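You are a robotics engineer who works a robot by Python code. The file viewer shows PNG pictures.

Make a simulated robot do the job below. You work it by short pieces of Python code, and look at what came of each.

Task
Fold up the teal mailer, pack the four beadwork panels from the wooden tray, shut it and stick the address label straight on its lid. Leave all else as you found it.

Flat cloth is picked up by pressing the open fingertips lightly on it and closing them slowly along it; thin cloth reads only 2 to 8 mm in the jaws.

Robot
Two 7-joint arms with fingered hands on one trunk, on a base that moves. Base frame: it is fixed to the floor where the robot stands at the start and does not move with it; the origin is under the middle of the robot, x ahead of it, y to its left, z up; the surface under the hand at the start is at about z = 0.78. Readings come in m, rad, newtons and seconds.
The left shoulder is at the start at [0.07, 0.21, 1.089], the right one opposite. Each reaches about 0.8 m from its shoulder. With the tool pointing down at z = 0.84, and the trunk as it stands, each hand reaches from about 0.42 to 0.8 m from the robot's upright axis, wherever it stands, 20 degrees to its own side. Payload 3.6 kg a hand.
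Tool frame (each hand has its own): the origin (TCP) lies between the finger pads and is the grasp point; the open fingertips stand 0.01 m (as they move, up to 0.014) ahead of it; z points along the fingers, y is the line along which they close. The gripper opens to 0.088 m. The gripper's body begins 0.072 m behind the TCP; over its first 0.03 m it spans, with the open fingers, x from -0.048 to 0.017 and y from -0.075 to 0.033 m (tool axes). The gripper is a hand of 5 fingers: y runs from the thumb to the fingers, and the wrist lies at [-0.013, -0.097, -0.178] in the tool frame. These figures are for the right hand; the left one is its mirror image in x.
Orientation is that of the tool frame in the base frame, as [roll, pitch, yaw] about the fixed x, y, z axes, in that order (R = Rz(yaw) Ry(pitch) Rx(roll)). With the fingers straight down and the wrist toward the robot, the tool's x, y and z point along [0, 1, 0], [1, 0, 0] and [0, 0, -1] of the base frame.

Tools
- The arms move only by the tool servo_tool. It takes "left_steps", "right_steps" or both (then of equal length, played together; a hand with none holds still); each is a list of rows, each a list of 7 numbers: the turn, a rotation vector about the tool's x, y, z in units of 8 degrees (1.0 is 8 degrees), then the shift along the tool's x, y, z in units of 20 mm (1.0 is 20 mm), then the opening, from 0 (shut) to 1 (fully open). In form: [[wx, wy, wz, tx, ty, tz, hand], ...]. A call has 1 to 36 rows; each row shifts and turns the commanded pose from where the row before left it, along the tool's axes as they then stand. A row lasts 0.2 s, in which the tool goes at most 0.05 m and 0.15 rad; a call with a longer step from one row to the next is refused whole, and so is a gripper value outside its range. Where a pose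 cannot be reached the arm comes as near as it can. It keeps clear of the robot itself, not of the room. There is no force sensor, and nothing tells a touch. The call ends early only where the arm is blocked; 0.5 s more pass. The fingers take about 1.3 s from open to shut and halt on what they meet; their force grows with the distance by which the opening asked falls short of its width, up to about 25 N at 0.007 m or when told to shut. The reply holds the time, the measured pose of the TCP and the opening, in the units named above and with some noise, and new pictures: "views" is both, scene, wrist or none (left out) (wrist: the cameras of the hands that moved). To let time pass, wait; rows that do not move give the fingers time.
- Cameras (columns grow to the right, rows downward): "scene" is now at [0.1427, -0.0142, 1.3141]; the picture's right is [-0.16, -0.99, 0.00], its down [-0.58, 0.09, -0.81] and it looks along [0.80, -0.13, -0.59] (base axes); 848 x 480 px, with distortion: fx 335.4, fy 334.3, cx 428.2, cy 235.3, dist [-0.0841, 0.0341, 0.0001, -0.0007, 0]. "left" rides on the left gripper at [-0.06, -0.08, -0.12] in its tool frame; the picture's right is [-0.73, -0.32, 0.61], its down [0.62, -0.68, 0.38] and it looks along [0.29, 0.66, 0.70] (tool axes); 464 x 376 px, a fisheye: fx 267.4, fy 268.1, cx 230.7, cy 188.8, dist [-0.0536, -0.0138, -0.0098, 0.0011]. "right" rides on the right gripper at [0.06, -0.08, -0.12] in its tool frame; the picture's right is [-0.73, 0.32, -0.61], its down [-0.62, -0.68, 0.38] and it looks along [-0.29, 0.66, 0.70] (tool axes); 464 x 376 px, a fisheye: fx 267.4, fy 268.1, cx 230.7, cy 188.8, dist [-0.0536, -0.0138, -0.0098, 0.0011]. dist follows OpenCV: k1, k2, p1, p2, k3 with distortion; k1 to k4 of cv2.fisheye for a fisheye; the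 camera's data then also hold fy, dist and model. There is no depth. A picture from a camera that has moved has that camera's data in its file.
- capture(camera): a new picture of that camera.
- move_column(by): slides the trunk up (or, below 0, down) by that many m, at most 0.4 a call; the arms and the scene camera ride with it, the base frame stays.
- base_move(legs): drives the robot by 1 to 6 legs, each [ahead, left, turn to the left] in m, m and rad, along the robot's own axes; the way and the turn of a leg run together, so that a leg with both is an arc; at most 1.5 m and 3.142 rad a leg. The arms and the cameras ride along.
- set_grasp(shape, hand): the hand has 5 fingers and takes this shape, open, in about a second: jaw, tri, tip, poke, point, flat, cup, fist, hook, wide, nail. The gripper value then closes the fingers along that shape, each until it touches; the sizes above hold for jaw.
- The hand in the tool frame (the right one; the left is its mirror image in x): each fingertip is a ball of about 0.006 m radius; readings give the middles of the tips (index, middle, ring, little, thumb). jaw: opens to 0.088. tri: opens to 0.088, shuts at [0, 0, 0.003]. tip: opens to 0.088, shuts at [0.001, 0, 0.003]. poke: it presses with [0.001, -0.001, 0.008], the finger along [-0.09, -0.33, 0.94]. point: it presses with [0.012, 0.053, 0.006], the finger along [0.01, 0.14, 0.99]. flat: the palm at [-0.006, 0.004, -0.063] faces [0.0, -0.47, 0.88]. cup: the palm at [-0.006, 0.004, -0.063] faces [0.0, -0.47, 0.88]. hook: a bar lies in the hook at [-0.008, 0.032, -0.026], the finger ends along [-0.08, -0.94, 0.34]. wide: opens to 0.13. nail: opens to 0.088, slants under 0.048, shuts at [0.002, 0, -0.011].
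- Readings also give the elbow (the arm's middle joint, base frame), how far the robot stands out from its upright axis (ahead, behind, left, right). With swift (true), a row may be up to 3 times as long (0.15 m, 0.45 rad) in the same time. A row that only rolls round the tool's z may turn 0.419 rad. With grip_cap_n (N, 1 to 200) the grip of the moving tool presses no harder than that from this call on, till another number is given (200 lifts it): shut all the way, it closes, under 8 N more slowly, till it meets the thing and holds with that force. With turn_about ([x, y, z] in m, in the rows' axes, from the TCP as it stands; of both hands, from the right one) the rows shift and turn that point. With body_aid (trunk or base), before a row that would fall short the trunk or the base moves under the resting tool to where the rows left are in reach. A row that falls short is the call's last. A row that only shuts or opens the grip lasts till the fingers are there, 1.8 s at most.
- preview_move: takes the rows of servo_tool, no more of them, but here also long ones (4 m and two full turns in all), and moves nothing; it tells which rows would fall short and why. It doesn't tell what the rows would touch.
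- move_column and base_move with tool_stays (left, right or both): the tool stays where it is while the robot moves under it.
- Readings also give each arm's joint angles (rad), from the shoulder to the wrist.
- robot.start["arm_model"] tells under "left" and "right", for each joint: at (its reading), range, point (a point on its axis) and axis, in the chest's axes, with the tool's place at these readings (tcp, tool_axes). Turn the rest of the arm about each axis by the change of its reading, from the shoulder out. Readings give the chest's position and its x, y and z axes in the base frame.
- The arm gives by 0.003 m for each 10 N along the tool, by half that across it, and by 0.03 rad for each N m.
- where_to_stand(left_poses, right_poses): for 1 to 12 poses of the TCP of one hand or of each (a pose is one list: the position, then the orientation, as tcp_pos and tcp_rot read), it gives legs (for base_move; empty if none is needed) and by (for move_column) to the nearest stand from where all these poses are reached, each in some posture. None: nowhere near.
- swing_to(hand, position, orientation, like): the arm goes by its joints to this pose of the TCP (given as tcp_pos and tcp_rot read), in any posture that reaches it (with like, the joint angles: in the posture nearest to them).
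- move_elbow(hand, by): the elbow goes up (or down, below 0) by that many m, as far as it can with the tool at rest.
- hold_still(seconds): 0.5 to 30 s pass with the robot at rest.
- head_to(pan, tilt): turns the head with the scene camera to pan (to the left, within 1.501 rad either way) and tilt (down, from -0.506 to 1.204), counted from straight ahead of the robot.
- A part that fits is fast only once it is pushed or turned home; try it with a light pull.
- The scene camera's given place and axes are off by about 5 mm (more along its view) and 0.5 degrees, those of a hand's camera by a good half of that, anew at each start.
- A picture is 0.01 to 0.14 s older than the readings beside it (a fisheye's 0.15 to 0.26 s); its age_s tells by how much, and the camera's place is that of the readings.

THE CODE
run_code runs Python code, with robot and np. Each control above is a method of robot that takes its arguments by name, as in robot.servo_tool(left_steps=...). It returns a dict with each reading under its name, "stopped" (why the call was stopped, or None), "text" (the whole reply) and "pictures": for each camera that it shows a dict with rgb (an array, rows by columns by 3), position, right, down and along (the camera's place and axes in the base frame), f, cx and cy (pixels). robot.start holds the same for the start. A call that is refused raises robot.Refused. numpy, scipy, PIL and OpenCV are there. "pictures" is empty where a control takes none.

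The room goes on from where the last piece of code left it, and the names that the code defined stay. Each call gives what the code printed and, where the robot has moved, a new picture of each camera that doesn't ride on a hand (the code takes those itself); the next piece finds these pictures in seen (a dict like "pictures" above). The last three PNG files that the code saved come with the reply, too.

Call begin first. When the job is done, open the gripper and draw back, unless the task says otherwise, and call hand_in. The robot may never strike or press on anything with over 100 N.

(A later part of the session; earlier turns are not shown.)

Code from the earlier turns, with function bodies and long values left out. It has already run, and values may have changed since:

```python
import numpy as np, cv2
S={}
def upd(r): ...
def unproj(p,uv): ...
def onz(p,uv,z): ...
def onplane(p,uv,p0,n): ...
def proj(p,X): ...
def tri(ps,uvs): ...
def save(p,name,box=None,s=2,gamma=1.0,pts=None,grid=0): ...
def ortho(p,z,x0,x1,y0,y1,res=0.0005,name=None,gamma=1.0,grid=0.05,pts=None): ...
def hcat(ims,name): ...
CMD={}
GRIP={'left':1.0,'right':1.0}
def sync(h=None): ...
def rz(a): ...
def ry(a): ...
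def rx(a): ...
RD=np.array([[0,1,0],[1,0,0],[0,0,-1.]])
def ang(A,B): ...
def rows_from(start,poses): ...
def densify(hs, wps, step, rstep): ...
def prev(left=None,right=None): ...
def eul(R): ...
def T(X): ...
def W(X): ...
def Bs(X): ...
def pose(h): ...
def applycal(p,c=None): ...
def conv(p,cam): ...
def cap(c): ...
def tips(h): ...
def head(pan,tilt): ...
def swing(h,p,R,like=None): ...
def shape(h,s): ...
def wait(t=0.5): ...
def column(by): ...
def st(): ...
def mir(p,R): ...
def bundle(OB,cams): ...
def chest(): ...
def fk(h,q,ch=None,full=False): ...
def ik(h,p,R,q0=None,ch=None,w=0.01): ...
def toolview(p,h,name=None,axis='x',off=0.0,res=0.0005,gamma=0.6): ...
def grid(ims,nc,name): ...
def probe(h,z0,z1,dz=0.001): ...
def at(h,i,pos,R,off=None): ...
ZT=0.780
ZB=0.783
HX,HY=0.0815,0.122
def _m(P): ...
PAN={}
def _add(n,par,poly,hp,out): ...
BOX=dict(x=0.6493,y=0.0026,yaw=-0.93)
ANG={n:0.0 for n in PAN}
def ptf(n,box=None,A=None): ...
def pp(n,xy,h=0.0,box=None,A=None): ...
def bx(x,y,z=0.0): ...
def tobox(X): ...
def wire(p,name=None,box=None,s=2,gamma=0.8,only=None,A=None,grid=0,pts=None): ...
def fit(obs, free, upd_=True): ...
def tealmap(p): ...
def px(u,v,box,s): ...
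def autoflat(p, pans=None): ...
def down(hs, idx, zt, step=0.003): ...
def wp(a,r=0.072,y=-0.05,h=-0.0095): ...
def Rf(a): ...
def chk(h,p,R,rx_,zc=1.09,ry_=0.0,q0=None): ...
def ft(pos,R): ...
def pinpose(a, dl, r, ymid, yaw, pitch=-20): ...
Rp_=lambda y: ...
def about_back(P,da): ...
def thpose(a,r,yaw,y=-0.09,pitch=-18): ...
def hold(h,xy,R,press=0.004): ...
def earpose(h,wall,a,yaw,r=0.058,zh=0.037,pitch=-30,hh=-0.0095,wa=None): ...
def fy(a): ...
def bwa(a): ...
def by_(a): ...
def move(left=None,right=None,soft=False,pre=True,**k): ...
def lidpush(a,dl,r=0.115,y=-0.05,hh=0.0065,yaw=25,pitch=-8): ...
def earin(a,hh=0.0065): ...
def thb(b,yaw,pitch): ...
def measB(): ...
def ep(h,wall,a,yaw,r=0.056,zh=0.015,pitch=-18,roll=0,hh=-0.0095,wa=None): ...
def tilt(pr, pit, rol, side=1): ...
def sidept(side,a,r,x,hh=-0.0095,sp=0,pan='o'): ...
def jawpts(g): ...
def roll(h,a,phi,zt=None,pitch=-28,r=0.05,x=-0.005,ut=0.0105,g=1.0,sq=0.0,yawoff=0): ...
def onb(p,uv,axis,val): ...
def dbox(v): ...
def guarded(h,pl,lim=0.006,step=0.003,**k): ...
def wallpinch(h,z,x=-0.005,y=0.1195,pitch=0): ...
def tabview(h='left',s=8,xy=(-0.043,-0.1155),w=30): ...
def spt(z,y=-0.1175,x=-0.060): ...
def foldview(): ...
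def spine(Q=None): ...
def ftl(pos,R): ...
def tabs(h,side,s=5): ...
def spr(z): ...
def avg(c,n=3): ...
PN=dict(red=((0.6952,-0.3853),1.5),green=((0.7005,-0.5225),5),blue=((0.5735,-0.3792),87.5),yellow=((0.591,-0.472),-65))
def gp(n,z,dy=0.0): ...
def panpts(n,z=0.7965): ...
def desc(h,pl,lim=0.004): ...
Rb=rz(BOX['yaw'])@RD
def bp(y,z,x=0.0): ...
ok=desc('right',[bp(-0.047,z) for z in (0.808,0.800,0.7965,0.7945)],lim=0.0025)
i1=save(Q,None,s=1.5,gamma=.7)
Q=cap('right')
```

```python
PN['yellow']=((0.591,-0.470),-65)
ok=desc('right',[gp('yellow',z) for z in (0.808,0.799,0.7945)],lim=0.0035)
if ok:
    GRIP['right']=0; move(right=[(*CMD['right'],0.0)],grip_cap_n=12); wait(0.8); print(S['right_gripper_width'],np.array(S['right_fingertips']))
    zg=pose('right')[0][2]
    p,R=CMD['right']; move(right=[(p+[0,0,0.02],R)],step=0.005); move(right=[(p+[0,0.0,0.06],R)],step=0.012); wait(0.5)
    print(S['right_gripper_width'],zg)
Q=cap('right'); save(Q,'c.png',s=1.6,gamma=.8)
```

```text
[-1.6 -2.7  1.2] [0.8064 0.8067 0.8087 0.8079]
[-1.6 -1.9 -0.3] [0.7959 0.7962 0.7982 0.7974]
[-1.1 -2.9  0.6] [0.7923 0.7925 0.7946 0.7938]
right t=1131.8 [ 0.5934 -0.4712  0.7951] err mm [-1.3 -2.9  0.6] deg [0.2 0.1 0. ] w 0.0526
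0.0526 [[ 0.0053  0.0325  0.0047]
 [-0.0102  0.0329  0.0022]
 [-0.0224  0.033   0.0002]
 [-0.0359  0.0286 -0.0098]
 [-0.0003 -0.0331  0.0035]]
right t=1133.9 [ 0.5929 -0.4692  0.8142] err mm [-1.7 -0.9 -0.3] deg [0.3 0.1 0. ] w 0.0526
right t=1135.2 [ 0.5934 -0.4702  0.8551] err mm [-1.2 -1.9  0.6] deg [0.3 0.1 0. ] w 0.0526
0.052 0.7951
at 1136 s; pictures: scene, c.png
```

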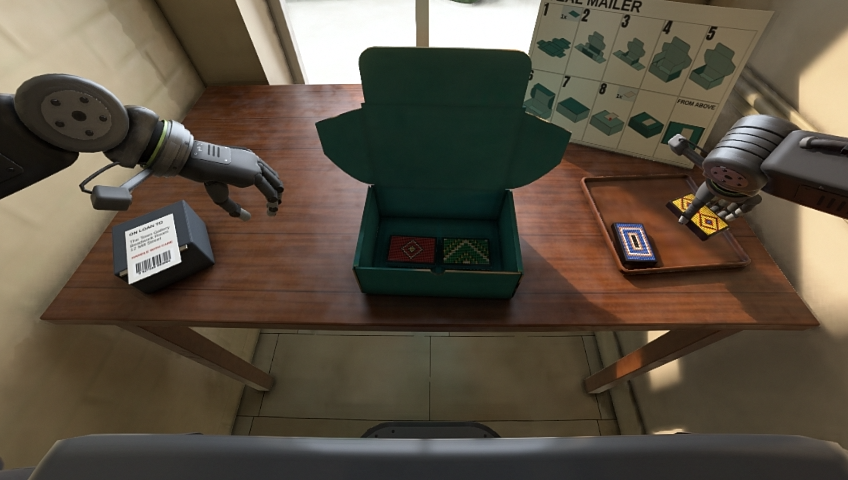

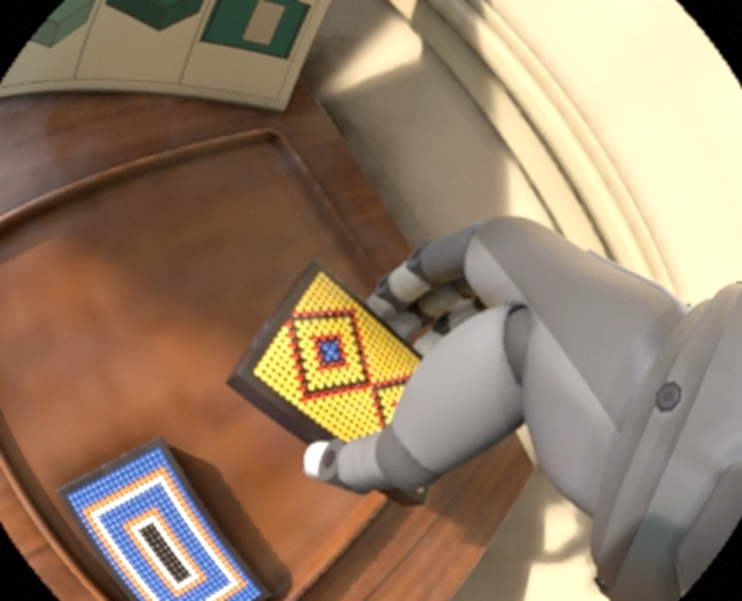

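```python
move(right=[([0.59,-0.42,0.90],rz(-30)@RD),([0.565,-0.29,0.91],Rb),bp(-0.05,0.91),bp(0.048,0.91,-0.002)],step=0.02)
move(right=[bp(0.048,0.84,-0.002)],step=0.012)
ok=desc('right',[bp(0.048,z,-0.002) for z in (0.820,0.813,0.810,0.808)],lim=0.0022)
GRIP['right']=0.76; move(right=[(*CMD['right'],0.76)]); wait(0.6)
move(right=[bp(0.048,0.845,-0.002)],step=0.008); Q=cap('right'); i1=save(Q,None,s=1.5,gamma=.7)
move(right=[bp(0.048,0.915),bp(-0.05,0.915),([0.565,-0.29,0.91],rz(20)@RD),([0.57,-0.36,0.89],rz(60)@RD),gp('blue',0.86),(*gp('blue',0.825,-0.004),0.76)],step=0.025); wait(0.5)
print(tips('right')); st()
Q=cap('right'); hcat([i1,save(Q,None,s=2,gamma=.8,pts=panpts('blue'))],'c.png')
```

```text
right t=1142.8 [0.5637 0.031  0.9092] err mm [ 1.3 -0.6 -0.8] deg [ 0.2  0.  -0.3] w 0.0527
right t=1144.4 [0.5622 0.0291 0.8401] err mm [-0.2 -2.5  0.1] deg [ 0.1  0.  -0.3] w 0.0505
[-0.1 -2.2  1.9] [0.8188 0.8194 0.8218 0.8199]
[ 0.7 -1.3  0.1] [0.81   0.8106 0.813  0.8114]
[ 0.4 -1.7  0.4] [0.8073 0.8079 0.8103 0.8087]
[-0.6 -0.3  0.3] [0.8052 0.8058 0.8082 0.8066]
right t=1149.3 [0.5617 0.0312 0.8087] err mm [-0.8 -0.3  0.7] deg [ 0.1  0.  -0.3] w 0.0668
right t=1151.5 [0.5614 0.0305 0.8454] err mm [-1.1 -1.   0.4] deg [ 0.1  0.  -0.3] w 0.0663
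right t=1158.2 [ 0.5692 -0.384   0.8244] err mm [-0.1 -1.  -0.6] deg [-0.1  0.2 -0.3] w 0.0663
[[ 0.5668 -0.3443  0.8217]
 [ 0.5811 -0.3451  0.8206]
 [ 0.5946 -0.3444  0.8244]
 [ 0.6075 -0.3458  0.8368]
 [ 0.5675 -0.4238  0.8221]]
left [0.5402 0.2394 0.9318] q [1.607, 1.395, -1.532, 2.1, 1.948, -1.075, -0.586] elb [0.2773 0.5004 1.0914] w 0.0212
right [ 0.5692 -0.384   0.8244] q [1.829, 1.274, -2.171, 1.503, 2.367, -1.162, -1.607] elb [ 0.3001 -0.5003  1.0999] w 0.0663
at 1159 s; pictures: scene, c.png
```

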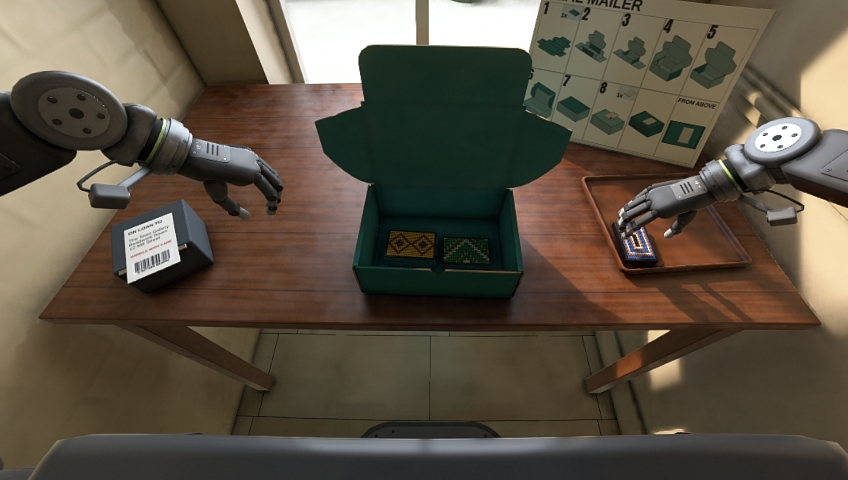

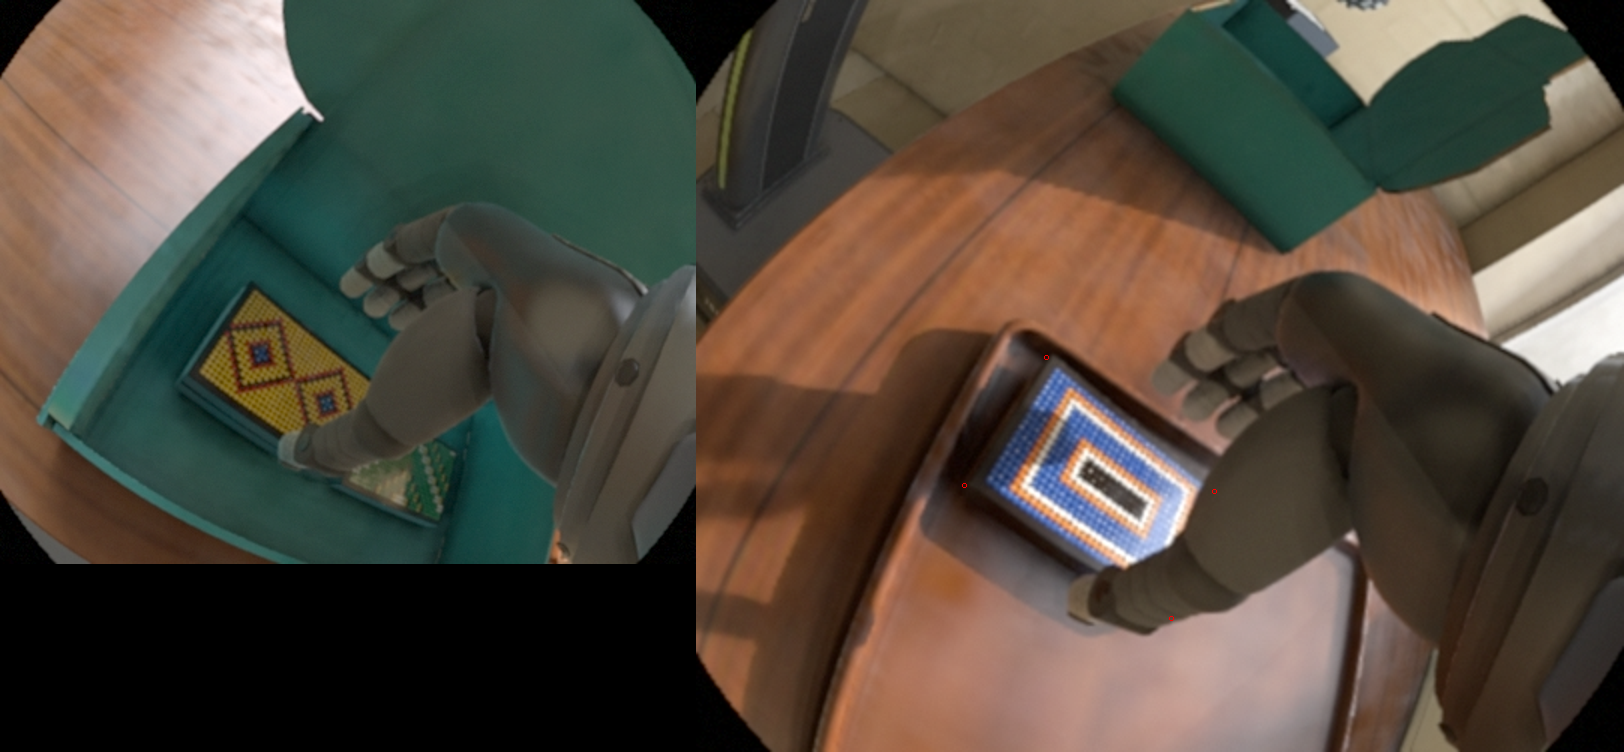

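```python
ok=desc('right',[gp('blue',z,-0.003) for z in (0.808,0.801,0.7975)],lim=0.0035)
if ok:
    move(right=[gp('blue',0.7975,-0.012)],step=0.002)
    ok=desc('right',[gp('blue',0.7945,-0.012)],lim=0.0035)
if ok:
    GRIP['right']=0; move(right=[(*CMD['right'],0.0)],grip_cap_n=12); wait(0.8); print(S['right_gripper_width'],np.array(S['right_fingertips']))
    zg=pose('right')[0][2]
    p,R=CMD['right']; move(right=[(p+[0.002,0,0.02],R)],step=0.005); move(right=[(p+[0.004,0.0,0.06],R)],step=0.012); wait(0.5)
    print(S['right_gripper_width'],zg)
Q=cap('right'); save(Q,'c.png',s=1.6,gamma=.8)
```

```text
[-1.4 -1.4  0.1] [0.8054 0.8043 0.8081 0.8057]
[-1.6 -1.7  0.6] [0.7989 0.7978 0.8016 0.7992]
[-1.2 -1.9  1.7] [0.7965 0.7954 0.7992 0.7968]
right t=1162.4 [ 0.5676 -0.3909  0.7984] err mm [-1.4  0.1  0.9] deg [-0.   0.3 -0.3] w 0.0662
[-1.3 -1.2  1.8] [0.7936 0.7931 0.7963 0.7939]
right t=1164.1 [ 0.5669 -0.3935  0.7948] err mm [-2.1 -2.5  0.3] deg [-0.   0.2 -0.3] w 0.0526
0.0519 [[ 0.0047  0.0314  0.0026]
 [-0.0082  0.0322  0.0032]
 [-0.0228  0.0329  0.0013]
 [-0.0363  0.0278 -0.0105]
 [ 0.0003 -0.0326  0.0027]]
right t=1166.3 [ 0.5695 -0.3928  0.8146] err mm [-1.5 -1.8  0.1] deg [-0.   0.3 -0.2] w 0.0519
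right t=1167.7 [ 0.5715 -0.3919  0.8556] err mm [-1.4 -0.9  1.1] deg [-0.1  0.3 -0.3] w 0.0528
0.0529 0.795
at 1168 s; pictures: scene, c.png
```

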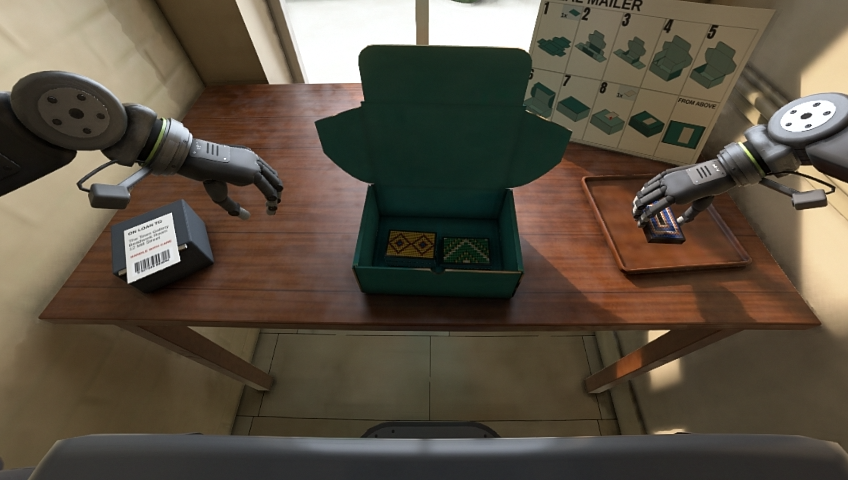

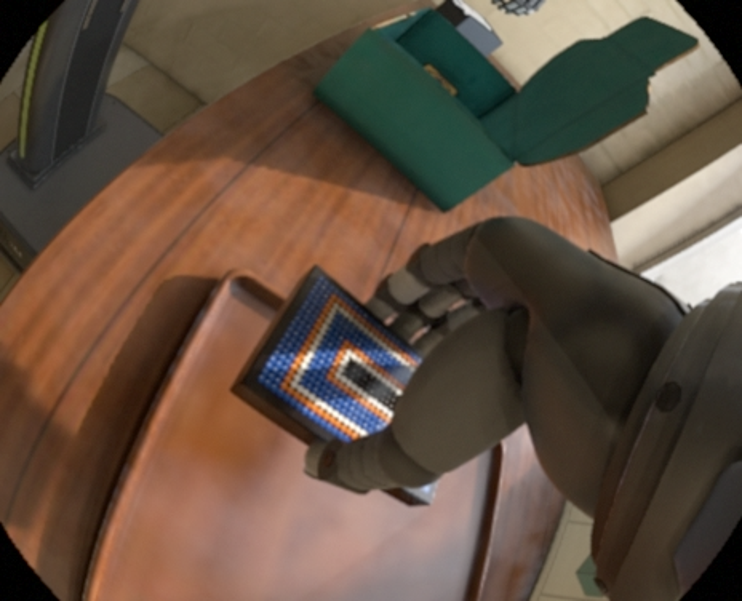

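```python
move(right=[([0.575,-0.36,0.90],rz(45)@RD),([0.565,-0.29,0.91],Rb),bp(-0.046,0.91,-0.003)],step=0.02,rstep=0.1)
move(right=[bp(-0.046,0.84,-0.003)],step=0.012)
ok=desc('right',[bp(-0.046,z,-0.003) for z in (0.820,0.813,0.810,0.808)],lim=0.0022)
GRIP['right']=0.76; move(right=[(*CMD['right'],0.76)],grip_cap_n=200); wait(0.6)
move(right=[bp(-0.046,0.845,-0.003)],step=0.008); Q=cap('right'); save(Q,'c.png',s=1.6,gamma=.7)
move(right=[bp(-0.046,0.92),([0.55,-0.30,0.93],rz(55)@RD)],step=0.025)
P=avg('scene'); wire(P,'b.png',box=(290,30,600,320),s=3.3)
```

```text
right t=1175.2 [ 0.5551 -0.0634  0.9089] err mm [-1.4 -1.1 -1.1] deg [-0.1  0.1  0.1] w 0.0513
right t=1176.8 [ 0.5537 -0.0633  0.84  ] err mm [-2.8 -1.   0. ] deg [-0.1  0.   0.2] w 0.0514
[-0.5 -1.2  0.9] [0.8175 0.818  0.821  0.8193]
[ 1.  -2.1  0.8] [0.8103 0.8109 0.8137 0.8123]
[-0.1 -2.1 -0.6] [0.806  0.8065 0.8094 0.8078]
[-0.3 -0.9  0.3] [0.8049 0.8054 0.8083 0.8067]
right t=1181.5 [ 0.5563 -0.0627  0.8083] err mm [-0.2 -0.4  0.3] deg [-0.1 -0.   0.1] w 0.0671
right t=1183.7 [ 0.5556 -0.0644  0.8451] err mm [-0.9 -2.1  0.1] deg [-0.1  0.   0.1] w 0.067
right t=1187.6 [ 0.5475 -0.302   0.9315] err mm [-2.5 -2.   1.5] deg [ 0.1  0.1 -0.2] w 0.067
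at 1188 s; pictures: scene, c.png, b.png
```

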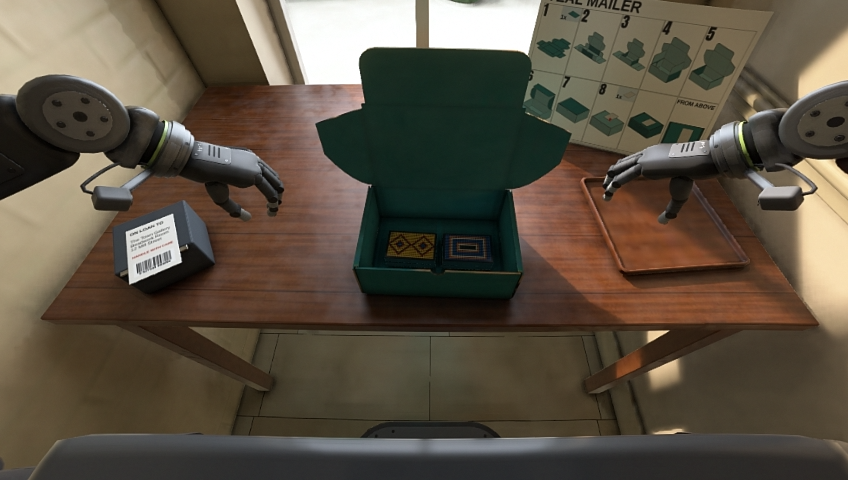

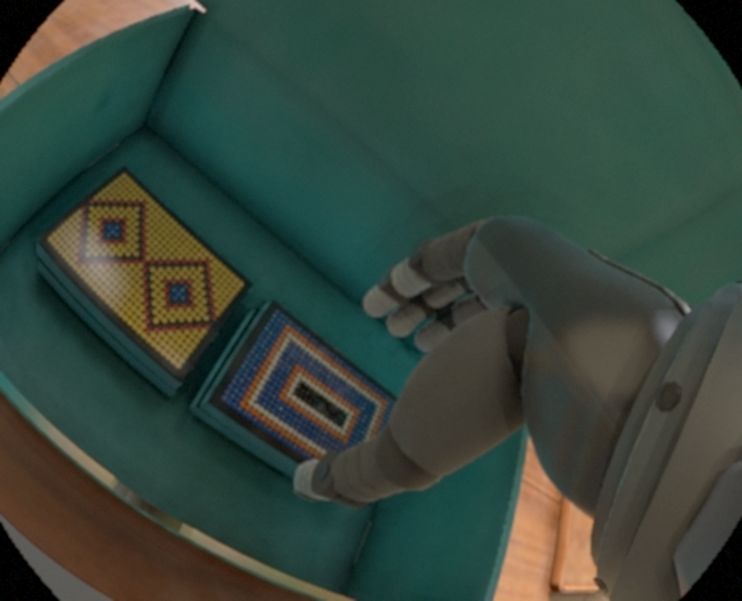

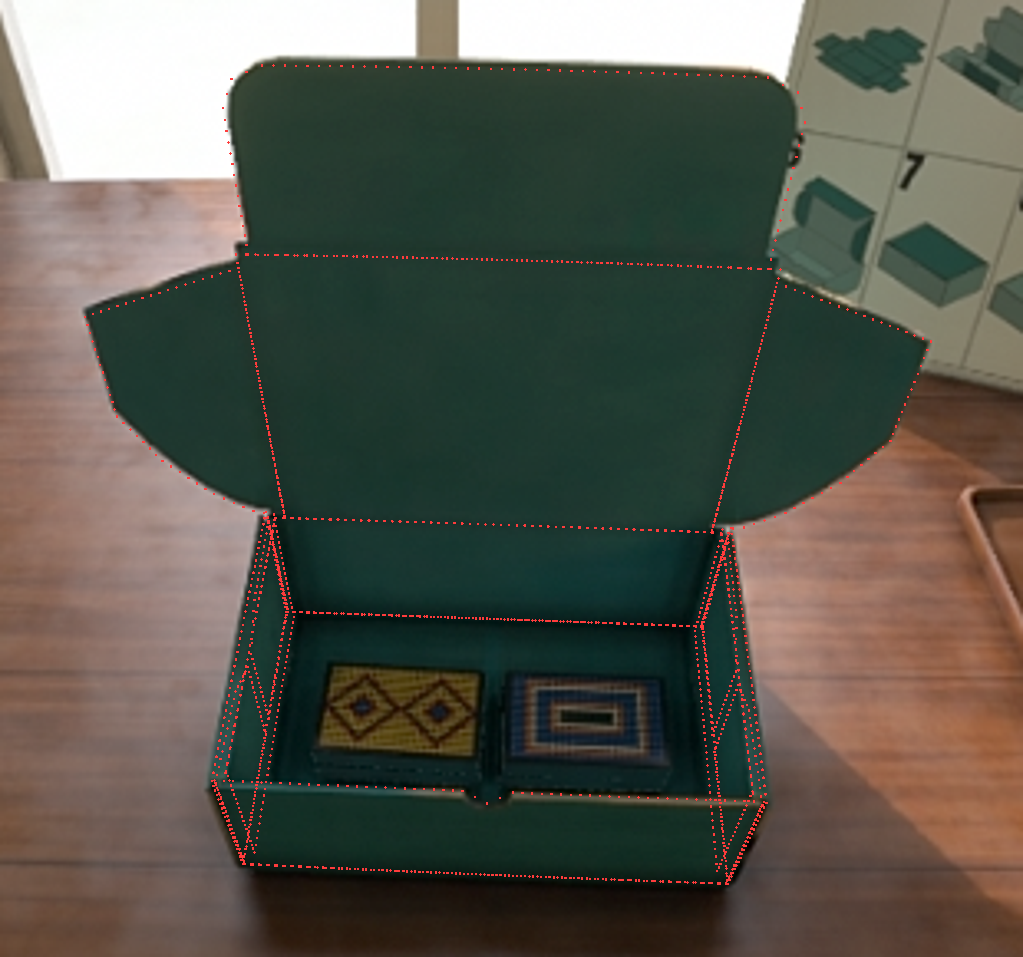

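```python
bs=(290,30)
ANG['lid']=-2
fit([(P,'lid',(.3225,.112),px(237,244,bs,3.3)),(P,'lid',(.3225,-.112),px(778,259,bs,3.3)),(P,'dL',(.290,.185),px(84,309,bs,3.3)),(P,'dR',(.290,-.185),px(931,341,bs,3.3)),(P,'F',(-.1655,.121),px(212,785,bs,3.3)),(P,'F',(-.1655,-.121),px(766,804,bs,3.3))],['x','y','yaw','lid'])
shape('left','point'); shape('right','point'); GRIP['left']=GRIP['right']=0.0
def ptip(h,X,yaw,pitch,roll_=0,world=False):
    s=1 if h=='left' else -1
    R=rz(BOX['yaw']+yaw)@ry(pitch)@rx(-s*roll_)@RD
    return ((np.array(X,float) if world else bx(*X))-R@np.array([-s*0.011,0.054,-0.001]),R)
def lidpt(pan,xy,hh,**A): return pp(pan,xy,hh,A=A)
bk=lidpt('lid',(.1635+0.140,0.096),0.0065); print(tobox(bk))
La=[ptip('left',(-0.03,0.24,0.20),-58,-25),ptip('left',tobox(bk)+[-0.035,0.045,0.0],-52,-45),ptip('left',tobox(bk)+[-0.008,0.005,0],-52,-45),ptip('left',bk,-52,-45,world=True)]
def tk(g,yaw=55,pitch=-28,r=0.060,y=0.055): return ptip('right',lidpt('tuck',(.3225+r,y),-0.0095,tuck=g),yaw,pitch,world=True)
Ra=[ptip('right',(-0.01,-0.22,0.30),55,-15),ptip('right',(0.03,-0.08,0.365),55,-25),ptip('right',(0.10,0.04,0.355),55,-28),tk(-12)]
Rt=[tk(g) for g in (0,15,30,45,60,75,90,100)]
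r=prev(left=La); r=prev(right=Ra+Rt)
for h,pl in(('left',La),('right',Ra+Rt[::3])):
    q=None
    for p,R in pl: q,e=ik(h,p,R,q0=q); print(h,np.round(q,2),round(e,3))
```

```text
{'x': 0.5578, 'y': -0.02, 'yaw': -3.1, 'lid': -3.8} res [ 0.4  0.7  0.1  0.8  0.9  0.5 -0.8 -1.5  0.2 -0.4 -0.8  0.7]
left point [[-0.0124, 0.0547, 0.0], [0.0078, -0.0064, -0.0437], [0.0218, -0.0079, -0.0501], [0.0308, -0.0096, -0.0506], [-0.0159, 0.0273, -0.0236]]
right point [[0.0123, 0.0558, -0.0009], [-0.0075, -0.006, -0.0461], [-0.0212, -0.008, -0.0489], [-0.0302, -0.0091, -0.0516], [0.0158, 0.0284, -0.024]]
[0.0805 0.096  0.2221]
every row is in reach
left fingertips at the last pose, as now bent (base frame): [[0.659, -0.196, 1.003], [0.654, -0.118, 0.995], [0.665, -0.109, 0.996], [0.673, -0.103, 0.998], [0.645, -0.163, 1.0]]
every row is in reach
right fingertips at the last pose, as now bent (base frame): [[0.594, -0.215, 1.027], [0.544, -0.275, 1.037], [0.548, -0.288, 1.039], [0.553, -0.296, 1.041], [0.563, -0.232, 1.034]]
left [ 1.65  1.7  -1.67  2.13  2.4  -0.77 -1.02] 0.0
left [ 1.14  1.4  -1.34  2.16  2.85 -0.19 -1.47] 0.0
left [ 1.37  1.25 -1.57  2.11  2.8  -0.08 -1.39] 0.0
left [ 1.39  1.21 -1.58  2.09  2.8  -0.07 -1.39] 0.0
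right [ 2.33  1.63 -1.86  2.15  2.1  -1.12 -0.34] 0.0
right [ 2.31  1.23 -1.84  2.17  1.95 -0.71  0.07] 0.0
right [ 2.18  0.79 -1.88  1.95  1.64 -0.45  0.42] 0.0
right [ 2.03  0.75 -1.88  1.96  1.32 -0.39  0.62] 0.0
right [ 2.04  0.77 -1.87  2.    1.28 -0.41  0.67] 0.0
right [ 1.99  0.84 -1.79  2.19  1.07 -0.52  0.89] 0.0
right [ 1.85  0.87 -1.75  2.31  0.82 -0.59  1.04] 0.0
at 1191 s; pictures: scene
```

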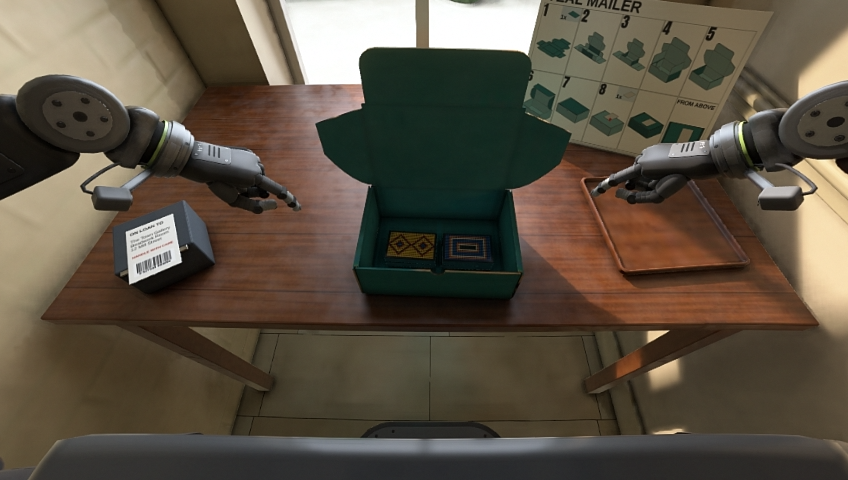

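```python
for k,v in PAN.items(): print(k,v)
print(HX,HY,ZT,ZB)
st()
Q=avg('scene'); wire(Q,'a.png',s=2)
print(Q['rgb'].shape)
for h in('left','right'): print(h,S[h+'_joint angles'],pose(h)[0],np.round(tips(h),3))
```

```text
base {'par': None, 'poly': array([[-0.0815, -0.122 ,  0.    ],
       [-0.0815,  0.122 ,  0.    ],
       [ 0.0815,  0.122 ,  0.    ],
       [ 0.0815, -0.122 ,  0.    ]]), 'hp': array([0., 0., 0.]), 'out': array([1., 0., 0.])}
F {'par': 'base', 'poly': array([[-0.0815, -0.121 ,  0.    ],
       [-0.1655, -0.121 ,  0.    ],
       [-0.1655, -0.011 ,  0.    ],
       [-0.155 ,  0.    ,  0.    ],
       [-0.1655,  0.011 ,  0.    ],
       [-0.1655,  0.121 ,  0.    ],
       [-0.0815,  0.121 ,  0.    ]]), 'hp': array([-0.0815,  0.    ,  0.    ]), 'out': array([-1.,  0.,  0.])}
B {'par': 'base', 'poly': array([[ 0.0815, -0.121 ,  0.    ],
       [ 0.1635, -0.121 ,  0.    ],
       [ 0.1635,  0.121 ,  0.    ],
       [ 0.0815,  0.121 ,  0.    ]]), 'hp': array([0.0815, 0.    , 0.    ]), 'out': array([1., 0., 0.])}
lid {'par': 'B', 'poly': array([[ 0.1635, -0.112 ,  0.    ],
       [ 0.3225, -0.112 ,  0.    ],
       [ 0.3225,  0.112 ,  0.    ],
       [ 0.1635,  0.112 ,  0.    ]]), 'hp': array([0.1635, 0.    , 0.    ]), 'out': array([1., 0., 0.])}
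tuck {'par': 'lid', 'poly': array([[ 0.3225, -0.107 ,  0.    ],
       [ 0.385 , -0.107 ,  0.    ],
       [ 0.396 , -0.102 ,  0.    ],
       [ 0.401 , -0.09  ,  0.    ],
       [ 0.401 ,  0.09  ,  0.    ],
       [ 0.396 ,  0.102 ,  0.    ],
       [ 0.385 ,  0.107 ,  0.    ],
       [ 0.3225,  0.107 ,  0.    ]]), 'hp': array([0.3225, 0.    , 0.    ]), 'out': array([1., 0., 0.])}
eFL {'par': 'F', 'poly': array([[-0.0845,  0.121 ,  0.    ],
       [-0.0845,  0.197 ,  0.    ],
       [-0.147 ,  0.197 ,  0.    ],
       [-0.16  ,  0.173 ,  0.    ],
       [-0.163 ,  0.121 ,  0.    ]]), 'hp': array([0.   , 0.121, 0.   ]), 'out': array([0., 1., 0.])}
eBL {'par': 'B', 'poly': array([[0.0845, 0.121 , 0.    ],
       [0.0845, 0.197 , 0.    ],
       [0.146 , 0.197 , 0.    ],
       [0.159 , 0.173 , 0.    ],
       [0.161 , 0.121 , 0.    ]]), 'hp': array([0.   , 0.121, 0.   ]), 'out': array([0., 1., 0.])}
oL {'par': 'base', 'poly': array([[-0.0815,  0.122 ,  0.    ],
       [-0.0815,  0.2065,  0.    ],
       [ 0.0815,  0.2065,  0.    ],
       [ 0.0815,  0.122 ,  0.    ]]), 'hp': array([0.   , 0.122, 0.   ]), 'out': array([0., 1., 0.])}
sL {'par': 'oL', 'poly': array([[-0.077 ,  0.2065,  0.    ],
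       [-0.077 ,  0.212 ,  0.    ],
       [ 0.077 ,  0.212 ,  0.    ],
       [ 0.077 ,  0.2065,  0.    ]]), 'hp': array([0.    , 0.2065, 0.    ]), 'out': array([0., 1., 0.])}
iL {'par': 'sL', 'poly': array([[-0.076,  0.212,  0.   ],
       [-0.076,  0.294,  0.   ],
       [ 0.076,  0.294,  0.   ],
       [ 0.076,  0.212,  0.   ]]), 'hp': array([0.   , 0.212, 0.   ]), 'out': array([0., 1., 0.])}
dL {'par': 'lid', 'poly': array([[0.165, 0.112, 0.   ],
       [0.168, 0.128, 0.   ],
       [0.18 , 0.147, 0.   ],
       [0.203, 0.169, 0.   ],
       [0.232, 0.185, 0.   ],
       [0.29 , 0.185, 0.   ],
       [0.316, 0.112, 0.   ]]), 'hp': array([0.   , 0.112, 0.   ]), 'out': array([0., 1., 0.])}
eFR {'par': 'F', 'poly': array([[-0.0845, -0.121 ,  0.    ],
       [-0.0845, -0.197 ,  0.    ],
       [-0.147 , -0.197 ,  0.    ],
       [-0.16  , -0.173 ,  0.    ],
       [-0.163 , -0.121 ,  0.    ]]), 'hp': array([ 0.   , -0.121,  0.   ]), 'out': array([ 0., -1.,  0.])}
eBR {'par': 'B', 'poly': array([[ 0.0845, -0.121 ,  0.    ],
       [ 0.0845, -0.197 ,  0.    ],
       [ 0.146 , -0.197 ,  0.    ],
       [ 0.159 , -0.173 ,  0.    ],
       [ 0.161 , -0.121 ,  0.    ]]), 'hp': array([ 0.   , -0.121,  0.   ]), 'out': array([ 0., -1.,  0.])}
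oR {'par': 'base', 'poly': array([[-0.0815, -0.122 ,  0.    ],
       [-0.0815, -0.2065,  0.    ],
       [ 0.0815, -0.2065,  0.    ],
       [ 0.0815, -0.122 ,  0.    ]]), 'hp': array([ 0.   , -0.122,  0.   ]), 'out': array([ 0., -1.,  0.])}
sR {'par': 'oR', 'poly': array([[-0.077 , -0.2065,  0.    ],
       [-0.077 , -0.212 ,  0.    ],
       [ 0.077 , -0.212 ,  0.    ],
       [ 0.077 , -0.2065,  0.    ]]), 'hp': array([ 0.    , -0.2065,  0.    ]), 'out': array([ 0., -1.,  0.])}
iR {'par': 'sR', 'poly': array([[-0.076, -0.212,  0.   ],
       [-0.076, -0.294,  0.   ],
       [ 0.076, -0.294,  0.   ],
       [ 0.076, -0.212,  0.   ]]), 'hp': array([ 0.   , -0.212,  0.   ]), 'out': array([ 0., -1.,  0.])}
dR {'par': 'lid', 'poly': array([[ 0.165, -0.112,  0.   ],
       [ 0.168, -0.128,  0.   ],
       [ 0.18 , -0.147,  0.   ],
       [ 0.203, -0.169,  0.   ],
       [ 0.232, -0.185,  0.   ],
       [ 0.29 , -0.185,  0.   ],
       [ 0.316, -0.112,  0.   ]]), 'hp': array([ 0.   , -0.112,  0.   ]), 'out': array([ 0., -1.,  0.])}
0.0815 0.122 0.78 0.783
left [0.5391 0.2392 0.9306] q [1.6, 1.395, -1.538, 2.098, 1.944, -1.066, -0.59] elb [0.2782 0.5015 1.0933] w 0.0807
right [ 0.5475 -0.302   0.9316] q [2.117, 1.484, -2.082, 2.063, 1.911, -0.99, -0.483] elb [ 0.2386 -0.5209  1.1039] w 0.0
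(480, 848, 3)
left [1.6, 1.395, -1.538, 2.098, 1.944, -1.066, -0.59] [0.5391 0.2392 0.9306] [[0.546 0.185 0.93 ]
 [0.545 0.248 0.979]
 [0.557 0.254 0.982]
 [0.564 0.258 0.987]
 [0.534 0.209 0.953]]
right [2.117, 1.484, -2.082, 2.063, 1.911, -0.99, -0.483] [ 0.5475 -0.302   0.9316] [[ 0.57  -0.249  0.933]
 [ 0.55  -0.311  0.978]
 [ 0.56  -0.321  0.98 ]
 [ 0.567 -0.327  0.983]
 [ 0.551 -0.27   0.956]]
at 1191 s; pictures: a.png
```

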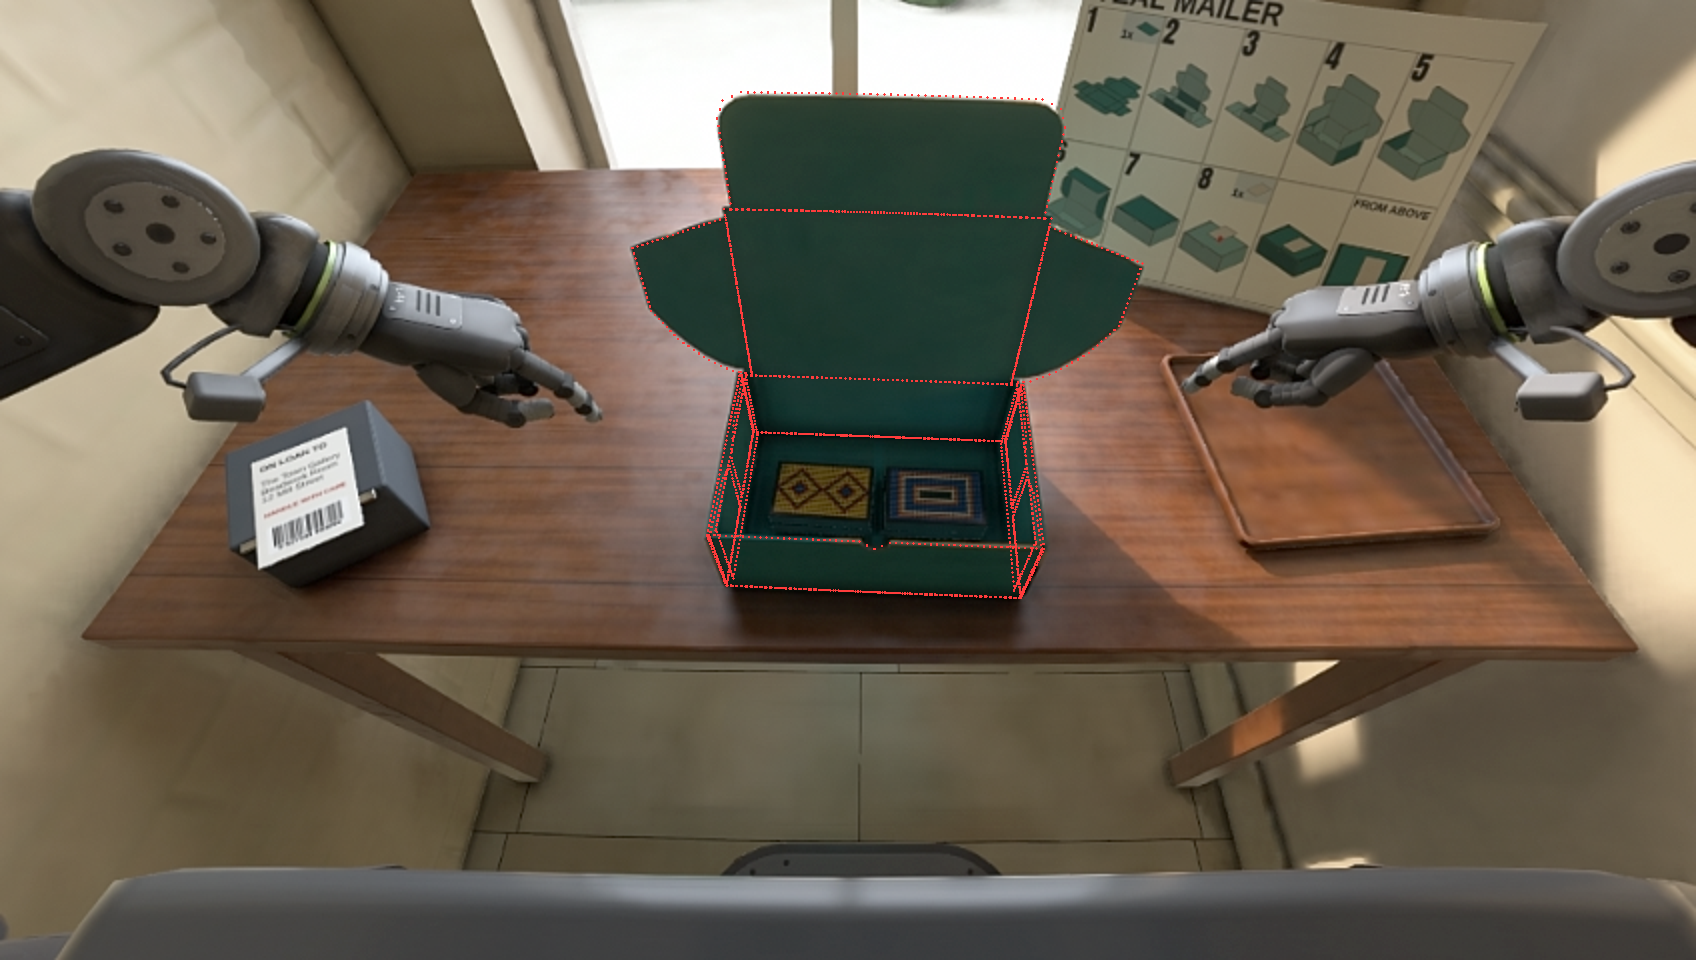

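```python
for h in('left','right'):
    p,R=pose(h); print(h,np.round((tips(h)-p)@R,4))
print([ (np.round(tobox(w[0]),3)) for w in La]); print([ (np.round(tobox(w[0]),3)) for w in Ra])
print(ptf('lid'))
q=ik('left',*ptip('left',(0.0805,0.096,0.215),-52,-45)); print(q)
Q=avg('scene'); 
a=save(Q,'a.png',box=(60,60,340,240),s=5); b=save(Q,'b.png',box=(560,80,848,240),s=5)
```

```text
left [[-0.0119  0.0532  0.0006]
 [ 0.0084 -0.0065 -0.0484]
 [ 0.0222 -0.0084 -0.0516]
 [ 0.0307 -0.0095 -0.0565]
 [-0.0147  0.0264 -0.023 ]]
right [[ 0.0123  0.0558 -0.0009]
 [-0.0075 -0.006  -0.0461]
 [-0.0212 -0.008  -0.0489]
 [-0.0302 -0.0091 -0.0516]
 [ 0.0158  0.0284 -0.024 ]]
[array([-0.046,  0.287,  0.176]), array([0.031, 0.177, 0.183]), array([0.058, 0.137, 0.183]), array([0.066, 0.132, 0.183])]
[array([-0.031, -0.269,  0.285]), array([ 0.011, -0.126,  0.341]), array([ 0.082, -0.005,  0.329]), array([0.094, 0.01 , 0.27 ])]
(array([[ 0.0496,  0.0543, -0.9973],
       [-0.0027,  0.9985,  0.0542],
       [ 0.9988,  0.    ,  0.0496]]), array([ 0.6296, -0.0239,  0.7017]))
(array([ 1.105 ,  1.1971, -1.277 ,  2.081 ,  2.0957, -0.1314, -0.7465]), np.float64(0.00021419635101516373))
at 1191 s; pictures: a.png, b.png
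```

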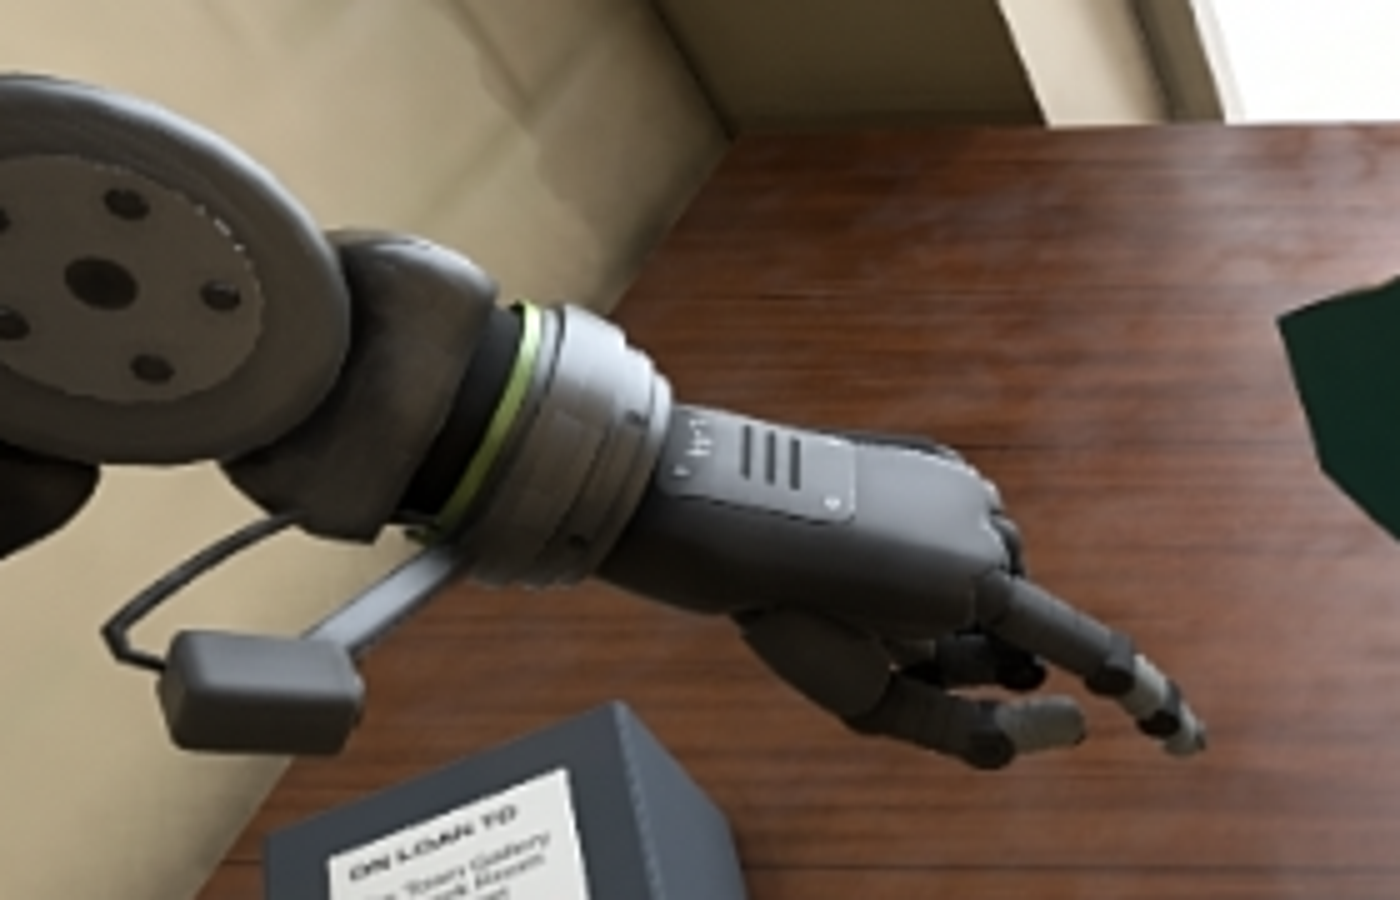

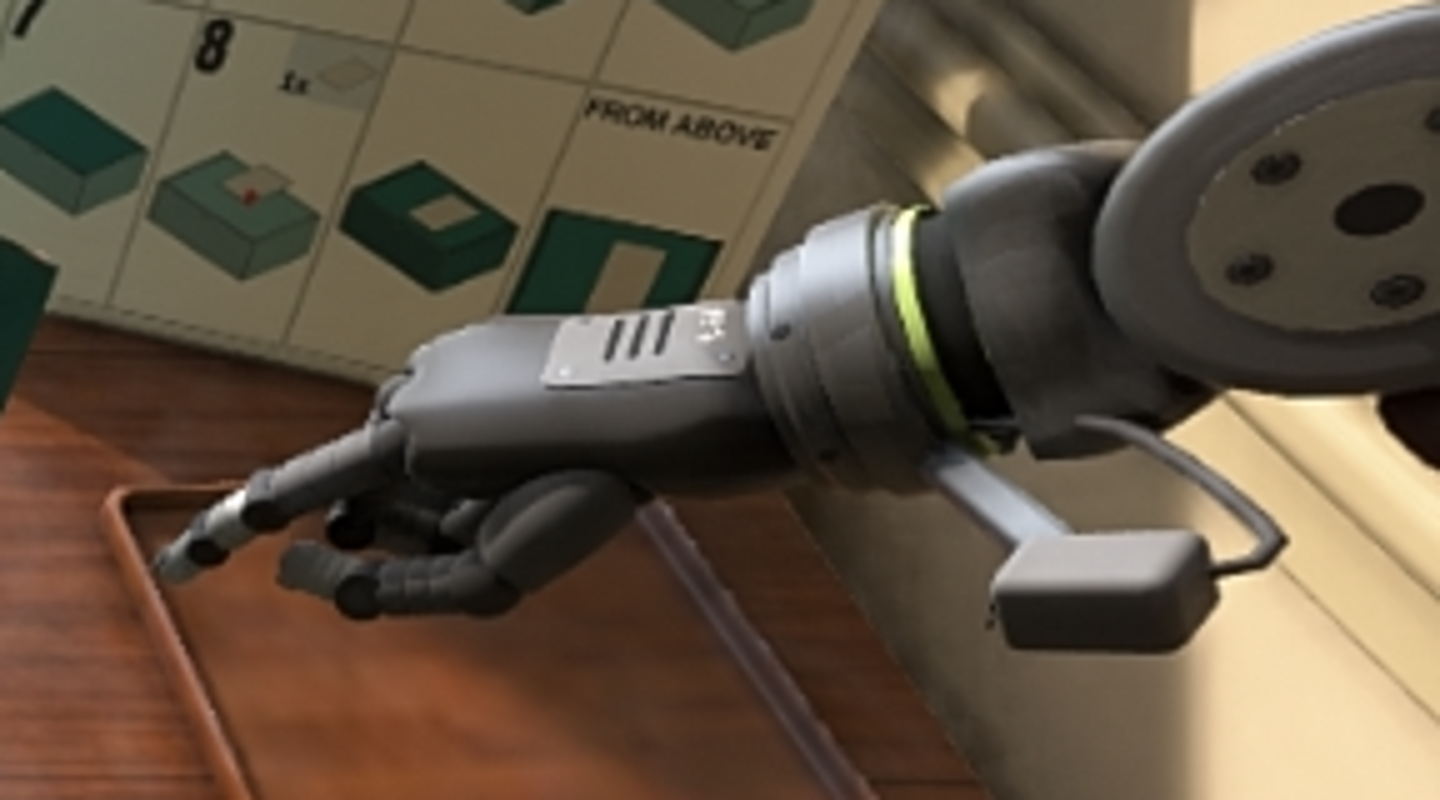

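```python
p,R=pose('left'); bxx=(60,60,340,240)
for nm,uv,x in[('mcp',(995,590),-.0115),('pip',(1112,665),-.0115),('dip',(1157,715),-.0115),('tip',(1187,740),-.0115),('tht',(1070,722),-.0147),('thip',(990,750),-.013),('thm',(870,700),-.011),('thb',(780,630),-.005),('wrist',(560,450),.013),('wj',(100,280),-0.02),('cam',(260,690),-.06)]:
    X=onplane(Q,[px(*uv,bxx,5)],p+R[:,0]*x,R[:,0])[0]; print(nm,np.round((X-p)@R,4))
print(proj(Q,tips('left')), [px(1187,740,bxx,5),px(1070,722,bxx,5)])
```

```text
mcp [-0.0115  0.0283 -0.0679]
pip [-0.0115  0.0455 -0.0331]
dip [-0.0115  0.0502 -0.0105]
tip [-0.0115  0.0546  0.0024]
tht [-0.0147  0.0292 -0.0198]
thip [-0.013   0.0061 -0.0157]
thm [-0.011  -0.0139 -0.0426]
thb [-0.005  -0.0246 -0.0671]
wrist [ 0.013  -0.0487 -0.1182]
wj [-0.02   -0.0784 -0.1922]
cam [-0.06   -0.091  -0.1302]
[[295.5561 207.1785]
 [236.8487 184.6753]
 [234.0545 176.3106]
 [231.413  169.6578]
 [270.5761 202.9353]] [(296.9, 207.5), (273.5, 203.9)]
at 1191 s; pictures: none, as the robot has not moved
```

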